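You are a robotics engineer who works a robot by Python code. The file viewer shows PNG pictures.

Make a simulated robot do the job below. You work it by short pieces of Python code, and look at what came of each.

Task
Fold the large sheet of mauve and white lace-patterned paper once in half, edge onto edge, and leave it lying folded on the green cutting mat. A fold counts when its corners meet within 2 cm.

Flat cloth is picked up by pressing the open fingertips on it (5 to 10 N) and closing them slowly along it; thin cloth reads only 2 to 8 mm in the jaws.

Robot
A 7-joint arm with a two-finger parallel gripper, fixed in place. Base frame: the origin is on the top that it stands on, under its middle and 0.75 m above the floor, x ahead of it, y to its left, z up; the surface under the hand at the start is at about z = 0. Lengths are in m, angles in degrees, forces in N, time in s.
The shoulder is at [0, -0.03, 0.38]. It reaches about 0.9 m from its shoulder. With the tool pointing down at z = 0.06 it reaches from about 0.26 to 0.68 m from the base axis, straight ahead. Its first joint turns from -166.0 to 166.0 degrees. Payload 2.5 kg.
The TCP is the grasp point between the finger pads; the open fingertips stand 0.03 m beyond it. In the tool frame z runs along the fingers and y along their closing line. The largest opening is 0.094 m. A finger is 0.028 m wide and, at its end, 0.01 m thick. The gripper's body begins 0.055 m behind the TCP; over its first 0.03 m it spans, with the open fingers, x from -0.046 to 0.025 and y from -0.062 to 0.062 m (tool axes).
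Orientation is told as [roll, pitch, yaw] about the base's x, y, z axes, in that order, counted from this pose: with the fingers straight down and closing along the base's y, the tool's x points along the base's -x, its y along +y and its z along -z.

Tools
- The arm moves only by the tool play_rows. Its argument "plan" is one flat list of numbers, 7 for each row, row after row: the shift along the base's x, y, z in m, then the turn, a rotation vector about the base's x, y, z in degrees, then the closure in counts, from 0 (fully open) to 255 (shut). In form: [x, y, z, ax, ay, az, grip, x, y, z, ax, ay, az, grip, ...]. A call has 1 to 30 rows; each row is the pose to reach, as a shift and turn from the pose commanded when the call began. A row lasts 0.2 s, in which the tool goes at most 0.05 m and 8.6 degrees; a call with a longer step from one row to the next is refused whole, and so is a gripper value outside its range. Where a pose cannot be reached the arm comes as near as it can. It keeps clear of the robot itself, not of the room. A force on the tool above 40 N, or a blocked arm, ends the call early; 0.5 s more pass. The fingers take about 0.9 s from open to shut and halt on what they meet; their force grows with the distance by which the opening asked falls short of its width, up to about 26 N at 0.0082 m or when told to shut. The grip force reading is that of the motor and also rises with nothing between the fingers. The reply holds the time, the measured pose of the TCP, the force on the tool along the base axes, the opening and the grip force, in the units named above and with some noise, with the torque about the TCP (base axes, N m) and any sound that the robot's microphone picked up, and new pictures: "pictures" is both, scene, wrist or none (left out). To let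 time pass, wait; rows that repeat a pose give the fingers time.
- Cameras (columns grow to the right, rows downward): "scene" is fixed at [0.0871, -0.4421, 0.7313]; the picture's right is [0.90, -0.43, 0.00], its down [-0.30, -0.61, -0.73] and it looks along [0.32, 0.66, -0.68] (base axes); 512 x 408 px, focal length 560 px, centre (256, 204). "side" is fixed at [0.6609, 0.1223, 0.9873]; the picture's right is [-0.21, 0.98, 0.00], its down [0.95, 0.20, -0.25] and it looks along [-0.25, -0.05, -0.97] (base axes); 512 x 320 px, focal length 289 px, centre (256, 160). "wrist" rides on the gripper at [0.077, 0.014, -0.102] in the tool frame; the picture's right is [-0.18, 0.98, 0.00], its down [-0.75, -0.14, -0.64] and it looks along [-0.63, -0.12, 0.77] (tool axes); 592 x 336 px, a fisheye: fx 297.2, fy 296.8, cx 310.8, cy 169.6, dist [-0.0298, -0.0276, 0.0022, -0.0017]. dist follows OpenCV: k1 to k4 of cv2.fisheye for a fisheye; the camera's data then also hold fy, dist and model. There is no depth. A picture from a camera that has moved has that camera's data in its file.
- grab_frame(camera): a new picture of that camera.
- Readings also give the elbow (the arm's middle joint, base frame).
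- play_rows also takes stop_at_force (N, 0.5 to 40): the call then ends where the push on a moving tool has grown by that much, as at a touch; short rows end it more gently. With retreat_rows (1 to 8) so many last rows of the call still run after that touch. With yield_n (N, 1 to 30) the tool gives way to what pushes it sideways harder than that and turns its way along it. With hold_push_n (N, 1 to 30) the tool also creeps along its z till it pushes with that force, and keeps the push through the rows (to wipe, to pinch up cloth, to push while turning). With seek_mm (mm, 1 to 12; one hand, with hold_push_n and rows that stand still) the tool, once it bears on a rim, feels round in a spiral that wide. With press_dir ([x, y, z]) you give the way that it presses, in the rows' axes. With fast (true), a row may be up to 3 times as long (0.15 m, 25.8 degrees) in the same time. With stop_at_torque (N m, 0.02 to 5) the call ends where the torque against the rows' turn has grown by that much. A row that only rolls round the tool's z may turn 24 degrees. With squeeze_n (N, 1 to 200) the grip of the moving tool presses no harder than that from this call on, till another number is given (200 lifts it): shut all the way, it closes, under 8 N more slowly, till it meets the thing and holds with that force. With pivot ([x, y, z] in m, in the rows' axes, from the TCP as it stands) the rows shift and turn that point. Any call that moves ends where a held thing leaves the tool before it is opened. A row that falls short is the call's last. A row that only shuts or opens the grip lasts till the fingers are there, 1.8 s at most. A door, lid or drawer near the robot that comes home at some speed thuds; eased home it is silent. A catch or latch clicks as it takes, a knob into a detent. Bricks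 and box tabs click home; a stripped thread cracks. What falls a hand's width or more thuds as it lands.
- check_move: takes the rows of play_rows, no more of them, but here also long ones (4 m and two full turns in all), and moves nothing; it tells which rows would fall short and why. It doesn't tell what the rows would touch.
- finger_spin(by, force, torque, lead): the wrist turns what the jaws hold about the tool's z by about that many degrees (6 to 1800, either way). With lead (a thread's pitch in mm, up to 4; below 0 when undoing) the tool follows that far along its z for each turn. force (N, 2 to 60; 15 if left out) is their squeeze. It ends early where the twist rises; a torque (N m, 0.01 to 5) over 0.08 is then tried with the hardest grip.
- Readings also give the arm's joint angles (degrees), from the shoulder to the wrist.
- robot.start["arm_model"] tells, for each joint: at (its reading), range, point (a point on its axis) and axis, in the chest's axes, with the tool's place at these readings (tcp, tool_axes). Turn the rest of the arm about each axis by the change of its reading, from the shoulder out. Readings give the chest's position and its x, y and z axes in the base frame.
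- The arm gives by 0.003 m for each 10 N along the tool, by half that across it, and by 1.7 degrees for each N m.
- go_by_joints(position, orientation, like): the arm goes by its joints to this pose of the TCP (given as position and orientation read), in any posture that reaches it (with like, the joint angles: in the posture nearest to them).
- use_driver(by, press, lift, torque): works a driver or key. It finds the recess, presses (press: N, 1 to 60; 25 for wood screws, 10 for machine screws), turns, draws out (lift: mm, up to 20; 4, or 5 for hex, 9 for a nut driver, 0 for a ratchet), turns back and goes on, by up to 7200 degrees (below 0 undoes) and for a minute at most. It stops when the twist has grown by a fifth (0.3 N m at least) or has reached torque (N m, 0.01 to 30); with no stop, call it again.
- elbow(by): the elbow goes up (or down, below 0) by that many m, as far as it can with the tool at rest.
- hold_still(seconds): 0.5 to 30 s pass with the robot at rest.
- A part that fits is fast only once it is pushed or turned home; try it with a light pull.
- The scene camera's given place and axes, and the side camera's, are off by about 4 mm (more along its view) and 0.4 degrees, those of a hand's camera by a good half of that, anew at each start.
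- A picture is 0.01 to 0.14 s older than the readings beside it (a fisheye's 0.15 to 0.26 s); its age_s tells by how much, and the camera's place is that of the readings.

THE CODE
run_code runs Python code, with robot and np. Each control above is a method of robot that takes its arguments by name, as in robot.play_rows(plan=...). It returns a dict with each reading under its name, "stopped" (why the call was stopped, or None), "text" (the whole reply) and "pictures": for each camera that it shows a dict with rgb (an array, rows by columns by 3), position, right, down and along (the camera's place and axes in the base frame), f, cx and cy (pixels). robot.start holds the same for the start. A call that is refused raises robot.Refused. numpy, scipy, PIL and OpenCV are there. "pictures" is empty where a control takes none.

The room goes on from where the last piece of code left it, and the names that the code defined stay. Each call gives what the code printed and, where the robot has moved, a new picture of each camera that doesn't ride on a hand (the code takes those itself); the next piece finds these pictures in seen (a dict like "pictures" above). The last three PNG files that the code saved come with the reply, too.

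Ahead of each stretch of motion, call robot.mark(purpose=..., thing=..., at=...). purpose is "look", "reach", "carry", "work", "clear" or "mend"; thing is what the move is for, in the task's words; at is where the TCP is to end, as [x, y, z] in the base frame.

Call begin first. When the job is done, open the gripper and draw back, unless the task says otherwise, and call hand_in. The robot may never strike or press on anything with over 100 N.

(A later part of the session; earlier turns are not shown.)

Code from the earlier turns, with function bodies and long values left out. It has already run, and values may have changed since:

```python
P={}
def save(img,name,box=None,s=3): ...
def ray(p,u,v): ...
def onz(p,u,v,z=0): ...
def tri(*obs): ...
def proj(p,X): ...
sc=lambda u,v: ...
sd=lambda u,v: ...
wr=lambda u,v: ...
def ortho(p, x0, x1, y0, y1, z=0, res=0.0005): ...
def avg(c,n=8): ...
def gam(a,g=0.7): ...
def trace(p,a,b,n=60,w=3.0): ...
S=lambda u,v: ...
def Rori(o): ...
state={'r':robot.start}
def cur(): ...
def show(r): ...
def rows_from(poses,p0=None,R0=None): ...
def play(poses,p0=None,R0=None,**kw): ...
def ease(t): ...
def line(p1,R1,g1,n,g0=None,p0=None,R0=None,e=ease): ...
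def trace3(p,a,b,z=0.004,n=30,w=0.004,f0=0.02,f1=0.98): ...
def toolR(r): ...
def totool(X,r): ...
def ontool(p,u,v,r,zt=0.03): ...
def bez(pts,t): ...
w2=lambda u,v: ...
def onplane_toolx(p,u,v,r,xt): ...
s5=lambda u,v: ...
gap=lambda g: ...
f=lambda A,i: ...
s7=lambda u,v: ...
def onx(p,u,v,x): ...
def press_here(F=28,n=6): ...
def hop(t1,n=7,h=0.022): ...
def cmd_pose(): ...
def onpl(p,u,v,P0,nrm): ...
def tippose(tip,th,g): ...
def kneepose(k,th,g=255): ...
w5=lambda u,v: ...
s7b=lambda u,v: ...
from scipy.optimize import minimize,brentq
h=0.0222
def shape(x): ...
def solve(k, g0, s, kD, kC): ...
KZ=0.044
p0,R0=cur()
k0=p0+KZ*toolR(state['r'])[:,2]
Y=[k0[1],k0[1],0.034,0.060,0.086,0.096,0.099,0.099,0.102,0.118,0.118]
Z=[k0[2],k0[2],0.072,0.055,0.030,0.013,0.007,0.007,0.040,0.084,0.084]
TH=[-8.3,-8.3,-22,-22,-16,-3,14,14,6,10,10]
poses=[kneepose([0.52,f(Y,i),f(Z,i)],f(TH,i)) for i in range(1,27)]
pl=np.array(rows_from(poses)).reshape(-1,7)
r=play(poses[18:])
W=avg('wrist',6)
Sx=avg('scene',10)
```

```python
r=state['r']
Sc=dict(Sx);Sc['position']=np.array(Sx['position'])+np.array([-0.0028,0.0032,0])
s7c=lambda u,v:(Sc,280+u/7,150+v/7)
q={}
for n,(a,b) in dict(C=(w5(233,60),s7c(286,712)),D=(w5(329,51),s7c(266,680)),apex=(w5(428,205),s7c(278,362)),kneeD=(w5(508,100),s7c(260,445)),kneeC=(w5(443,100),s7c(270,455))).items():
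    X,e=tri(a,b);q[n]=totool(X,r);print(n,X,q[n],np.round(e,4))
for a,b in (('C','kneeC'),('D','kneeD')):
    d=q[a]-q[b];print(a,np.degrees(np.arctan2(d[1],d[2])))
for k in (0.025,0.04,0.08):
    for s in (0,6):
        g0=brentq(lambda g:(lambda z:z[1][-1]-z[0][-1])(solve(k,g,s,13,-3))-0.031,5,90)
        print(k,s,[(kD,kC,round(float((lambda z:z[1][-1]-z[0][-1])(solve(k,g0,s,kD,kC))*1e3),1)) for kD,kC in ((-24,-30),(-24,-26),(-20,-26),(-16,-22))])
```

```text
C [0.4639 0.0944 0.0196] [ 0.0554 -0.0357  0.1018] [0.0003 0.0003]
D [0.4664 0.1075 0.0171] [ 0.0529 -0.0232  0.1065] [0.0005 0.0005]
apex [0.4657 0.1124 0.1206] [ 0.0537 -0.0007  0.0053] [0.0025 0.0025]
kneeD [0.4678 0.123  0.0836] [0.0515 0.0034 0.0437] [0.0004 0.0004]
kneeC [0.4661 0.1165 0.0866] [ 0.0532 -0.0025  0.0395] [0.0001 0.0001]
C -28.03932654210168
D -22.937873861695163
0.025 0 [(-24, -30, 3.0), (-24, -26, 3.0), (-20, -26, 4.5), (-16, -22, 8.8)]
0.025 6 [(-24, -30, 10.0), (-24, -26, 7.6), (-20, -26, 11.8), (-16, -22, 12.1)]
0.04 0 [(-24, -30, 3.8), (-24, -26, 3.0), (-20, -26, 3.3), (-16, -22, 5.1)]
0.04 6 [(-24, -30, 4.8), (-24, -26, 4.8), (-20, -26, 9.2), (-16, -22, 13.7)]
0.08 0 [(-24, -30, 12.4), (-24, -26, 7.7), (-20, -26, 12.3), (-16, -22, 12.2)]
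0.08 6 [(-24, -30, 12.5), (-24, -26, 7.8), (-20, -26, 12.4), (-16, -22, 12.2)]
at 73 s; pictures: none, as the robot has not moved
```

```python
p0,R0=cur();k0=p0+KZ*toolR(state['r'])[:,2];print(k0)
T=[-0.01,0,5,8,11,14,17,17.01]
Y=[k0[1],k0[1],0.132,0.122,0.092,0.072,0.066,0.066]
Z=[k0[2],k0[2],0.078,0.064,0.045,0.023,0.0125,0.0125]
TH=[9.8,9.8,40,52,56,56,56,56]
poses=[kneepose([0.52,f(Y,i),f(Z,i)],f(TH,i)) for i in range(1,18)]
pl=np.array(rows_from(poses)).reshape(-1,7);print(np.abs(np.diff(np.vstack([np.zeros(7),pl]),axis=0)).max(0))
print(robot.check_move(plan=rows_from(poses))['text'])
robot.mark(purpose='carry',thing='lace-patterned paper',at=[float(x) for x in poses[-1][0]])
r=play(poses)
W=avg('wrist',4);save(gam(W['rgb']),'c.png',None,2)
assert r['stopped'] is None
p0,R0=cur();ty=toolR(r)[:,1]
gs=[228,204,180,158,145]
poses=[(p0+ty*max(0,(gap(g)-0.006))/2,R0,g) for g in gs]
p1=poses[-1][0]
T=[-0.01,0,4,7,11,17,17.01]
X=[p1[0],p1[0],p1[0],p1[0],0.515,0.505,0.505]
Y=[p1[1],p1[1],p1[1]-0.028,p1[1]-0.050,p1[1]-0.068,-0.045,-0.045]
Z=[p1[2],p1[2],p1[2],p1[2]+0.004,0.088,0.125,0.125]
TH=[56,56,56,55,34,0,0]
G=[145,145,145,145,90,0,0]
poses+=[(np.array([f(X,i),f(Y,i),f(Z,i)]),Rori([f(TH,i),0,0]),max(0,round(f(G,i)))) for i in range(1,18)]
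pl=np.array(rows_from(poses)).reshape(-1,7);print(np.abs(np.diff(np.vstack([np.zeros(7),pl]),axis=0)).max(0))
robot.mark(purpose='clear',thing='lace-patterned paper',at=[float(x) for x in poses[-1][0]])
r=play(poses)
W=avg('wrist',8);Sx=avg('scene',16);Sd=avg('side',8)
save(gam(W['rgb']),'a.png',None,2)
save(gam(Sx['rgb']),'b.png',(280,180,440,320),7)
```

```text
[0.5193 0.1198 0.0825]
[  0.0006   0.0122   0.008    7.8682   0.0979   0.1021 255.    ]
every row is in reach
{'clock': 77.3, 'position': [0.5189, 0.0294, 0.0375], 'orientation': [56.2, -0.1, -0.1], 'contact_force': [-1.1, -0.3, 0.2], 'wrist_torque': [-0.01, 0.01, 0.01], 'finger_gap': 0.0063, 'gripper_force': 16.0, 'stopped': None}
[  0.0022   0.0092   0.0099   7.4301   0.1002   0.0998 228.    ]
{'clock': 82.1, 'position': [0.5059, -0.0451, 0.125], 'orientation': [0.3, 0.2, -0.2], 'contact_force': [-0.4, 0.5, 0.0], 'wrist_torque': [-0.02, -0.01, 0.02], 'finger_gap': 0.0916, 'gripper_force': 0.1, 'stopped': None}
at 82 s; pictures: scene, side, c.png, a.png, b.png
```

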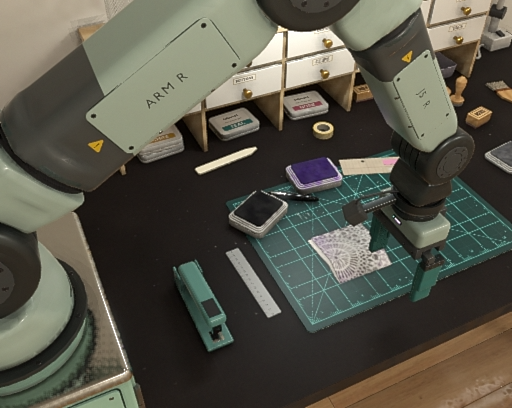

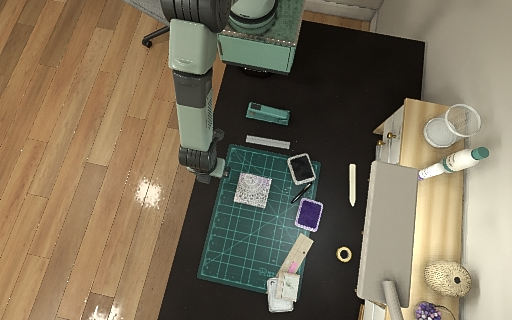

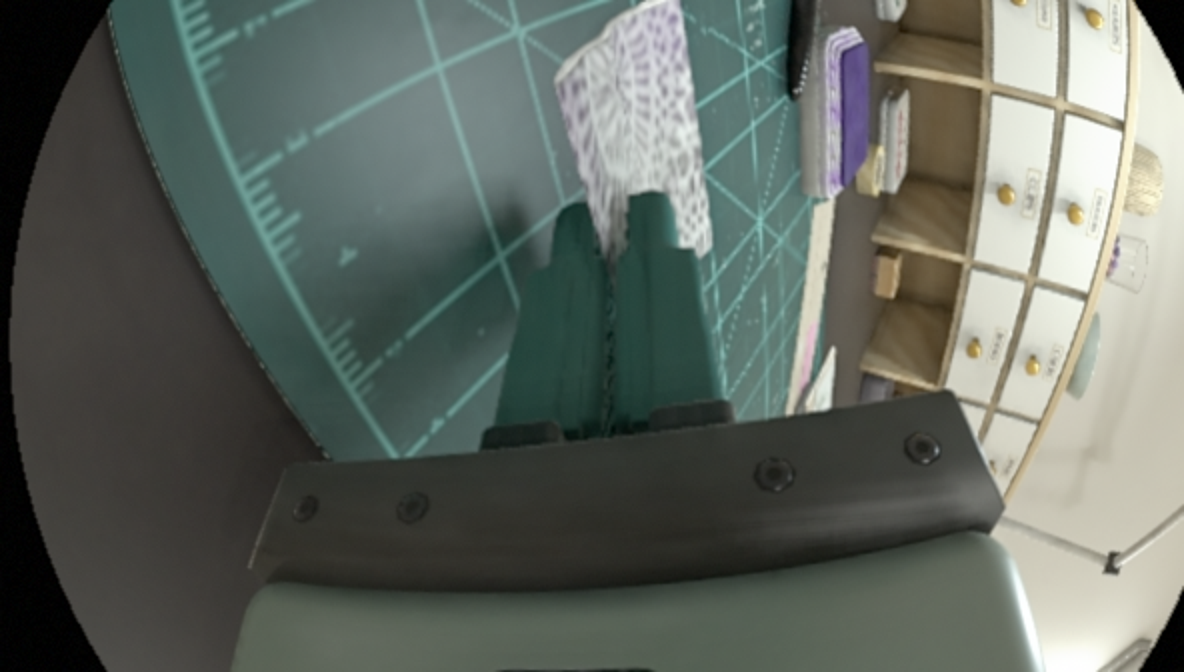

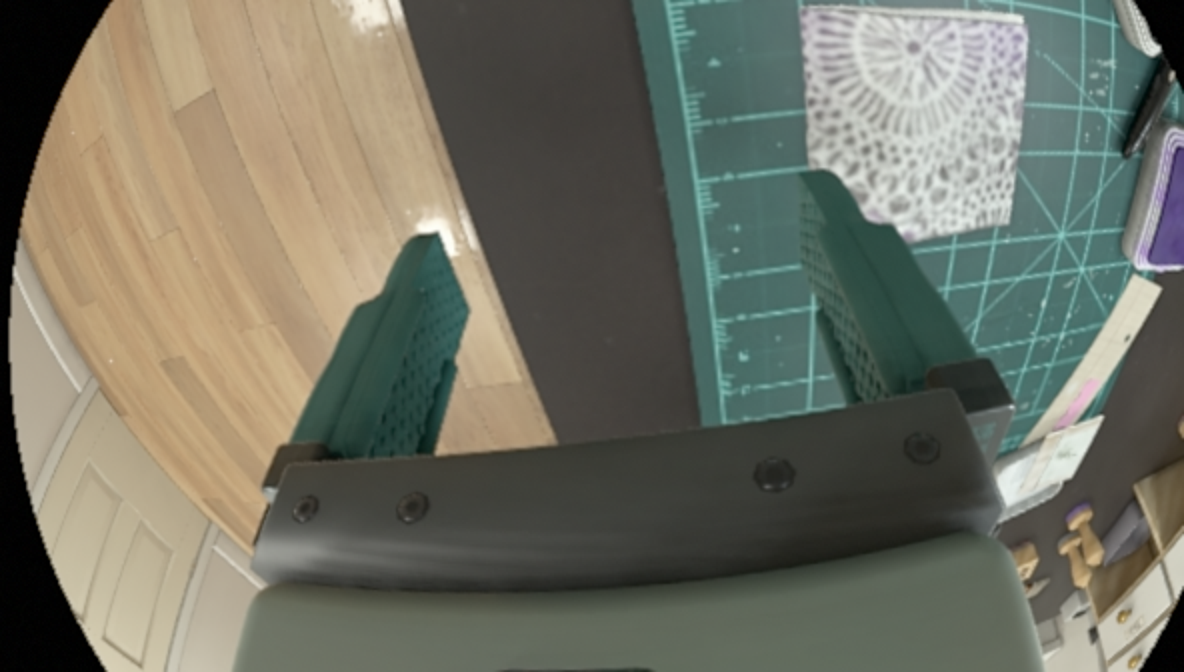

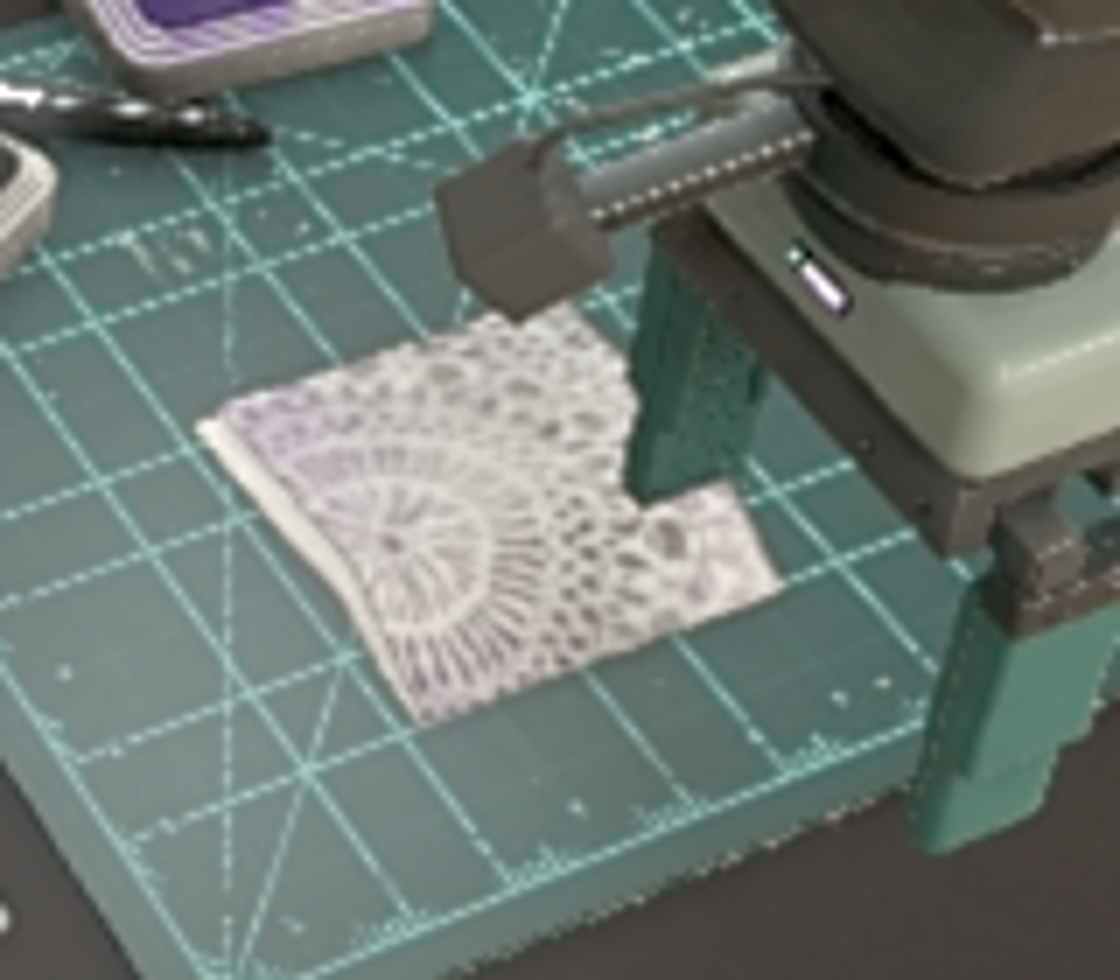

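```python
Sc=dict(Sx);Sc['position']=np.array(Sx['position'])+np.array([-0.0028,0.0032,0])
save(gam(W['rgb']),'a.png',(390,0,530,130),8)
sd7=gam(Sd['rgb']);save(sd7,'b.png',(222,160,282,220),14)
res={}
for n,(a,b) in dict(C=(w2(1024,15),s7(192,425)),D=(w2(1029,27),s7(216,405)),cr=(w2(799,7),s7(421,727))).items():
    X,e=tri(a,b);res[n]=X;print(n,X,np.round(e,4))
print('near gap',np.linalg.norm(res['C']-res['D']))
print('C on mat',onz(*w2(1024,15),0.0033),onz(*s7(192,425),0.0033))
print('A',[onz(*w2(1011,224),z) for z in (0.005,0.01,0.015,0.02)])
d=np.abs(np.asarray(Sd['rgb'])-np.asarray(P['side']['rgb'])).mean(2)
save(np.clip(d*4,0,255),'c.png',(170,60,480,320),3)
```

```text
C [0.4649 0.1411 0.0017] [0. 0.]
D [0.4688 0.1367 0.0113] [0.0001 0.0001]
cr [0.4644 0.0303 0.0041] [0.0004 0.0004]
near gap 0.01124231198888955
C on mat [0.4647 0.1399 0.0033] [0.4641 0.1398 0.0033]
A [array([0.5731, 0.1394, 0.005 ]), array([0.5698, 0.1356, 0.01  ]), array([0.5665, 0.1317, 0.015 ]), array([0.5633, 0.1279, 0.02  ])]
at 82 s; pictures: a.png, b.png, c.png
```

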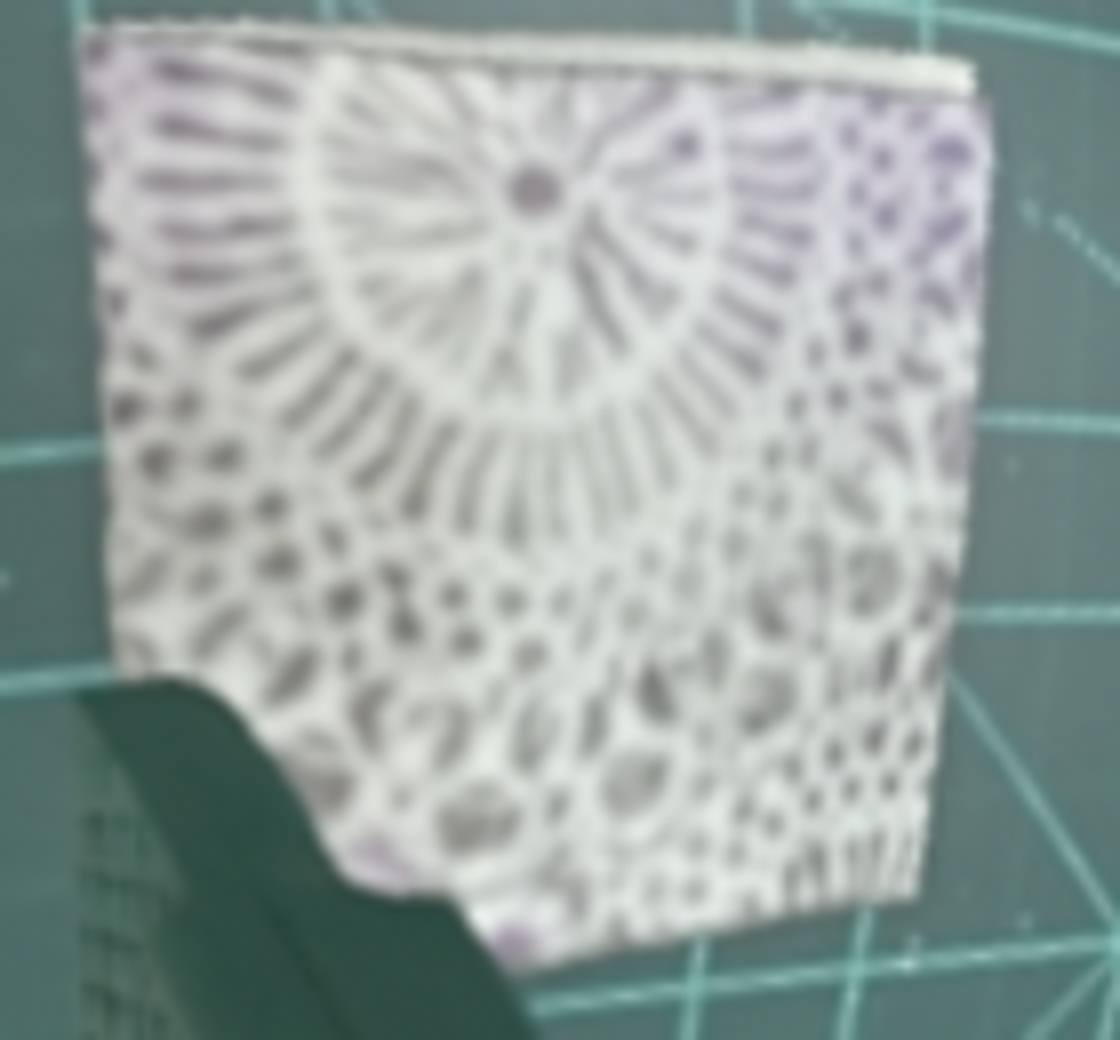

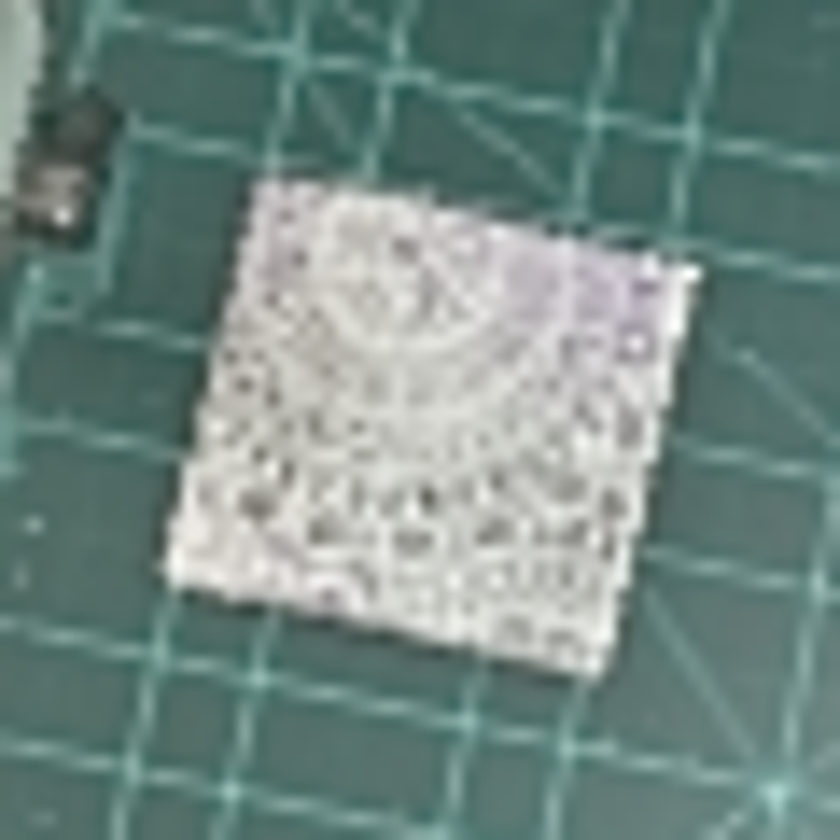

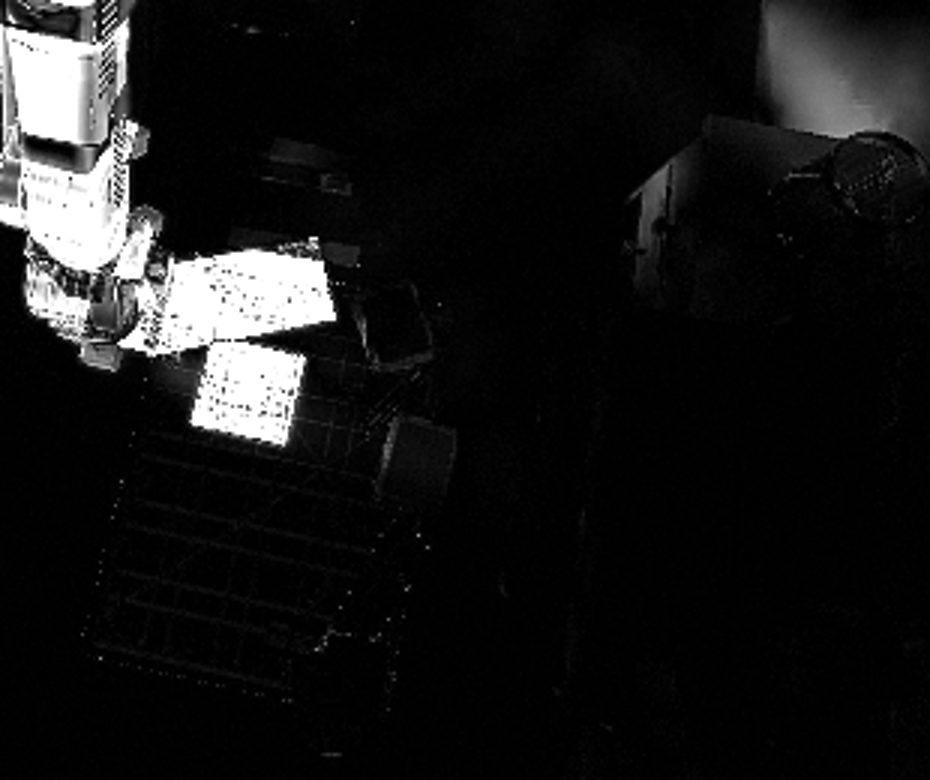

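```python
W0,Sx0=W,Sx
r=robot.hold_still(seconds=4);state['r']=r;show(r)
W=avg('wrist',8);Sx=avg('scene',16);Sd=avg('side',8)
sdp=lambda u,v:(Sd,222+u/14,160+v/14)
off=onz(*w2(1024,15),0.0033)-onz(*sdp(706,266),0.0033);print(off)
Sd2=dict(Sd);Sd2['position']=np.array(Sd['position'])+off
A,e=tri(w2(1010,224),(Sd2,222+602/14,160+684/14));print('A',A,e)
B=onz(*w2(1024,15),0.0033)+np.array([0.1025,0,0]);print('far gap about',np.linalg.norm(A-B))
print('change',np.abs(Sx['rgb']-Sx0['rgb'])[222:288,305:395].mean(),np.abs(Sx['rgb']-Sx0['rgb'])[222:288,305:345].max())
save(gam(Sx['rgb']),'a.png',(295,205,410,300),9)
```

```text
{'clock': 86.1, 'position': [0.5059, -0.0451, 0.1249], 'orientation': [0.3, 0.3, -0.2], 'contact_force': [0.7, -0.7, -0.2], 'wrist_torque': [0.03, 0.01, -0.01], 'finger_gap': 0.0916, 'gripper_force': 0.1, 'stopped': None}
[-0.0014  0.0008  0.    ]
A [0.5703 0.1352 0.0091] [0.000331082796639679, 0.00033108279663977104]
far gap about 0.008096430104786084
change 0.8336419753086419 3.0
at 86 s; pictures: scene, side, a.png
```

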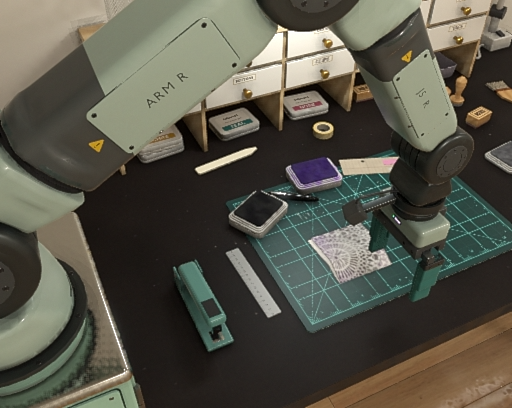

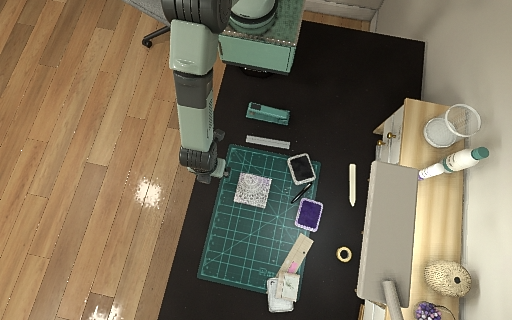

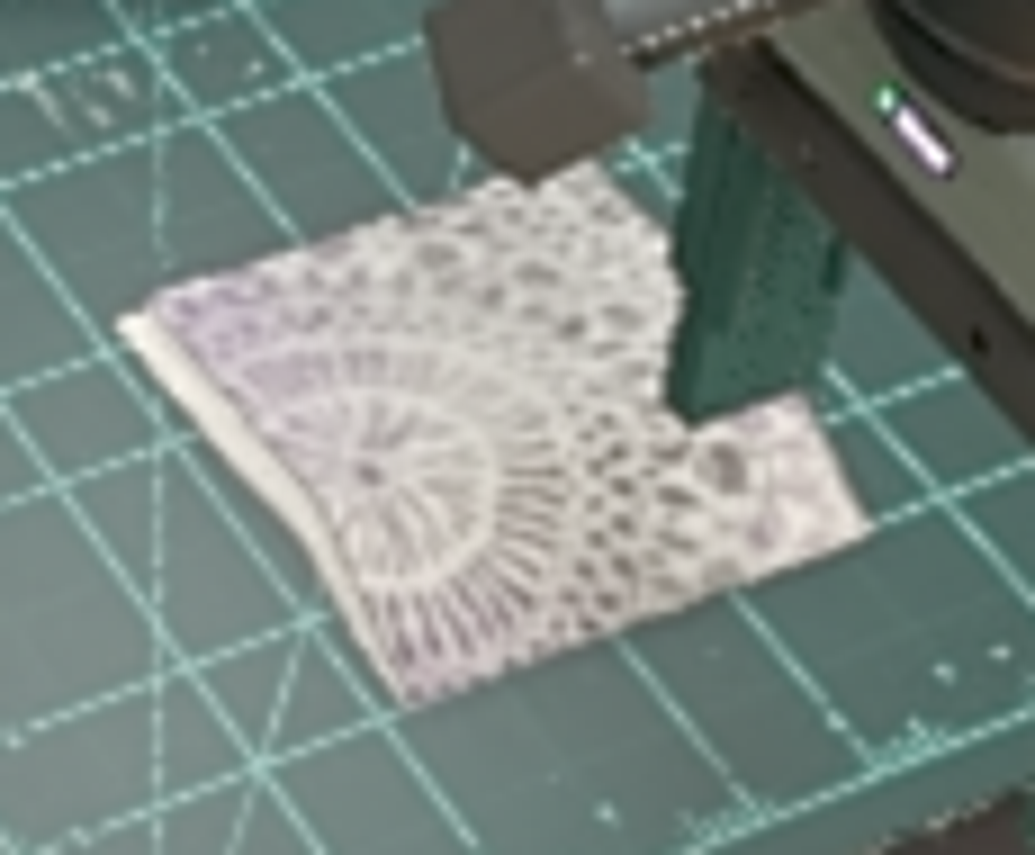

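Request:
hand_in()

```text
Handed in.
```

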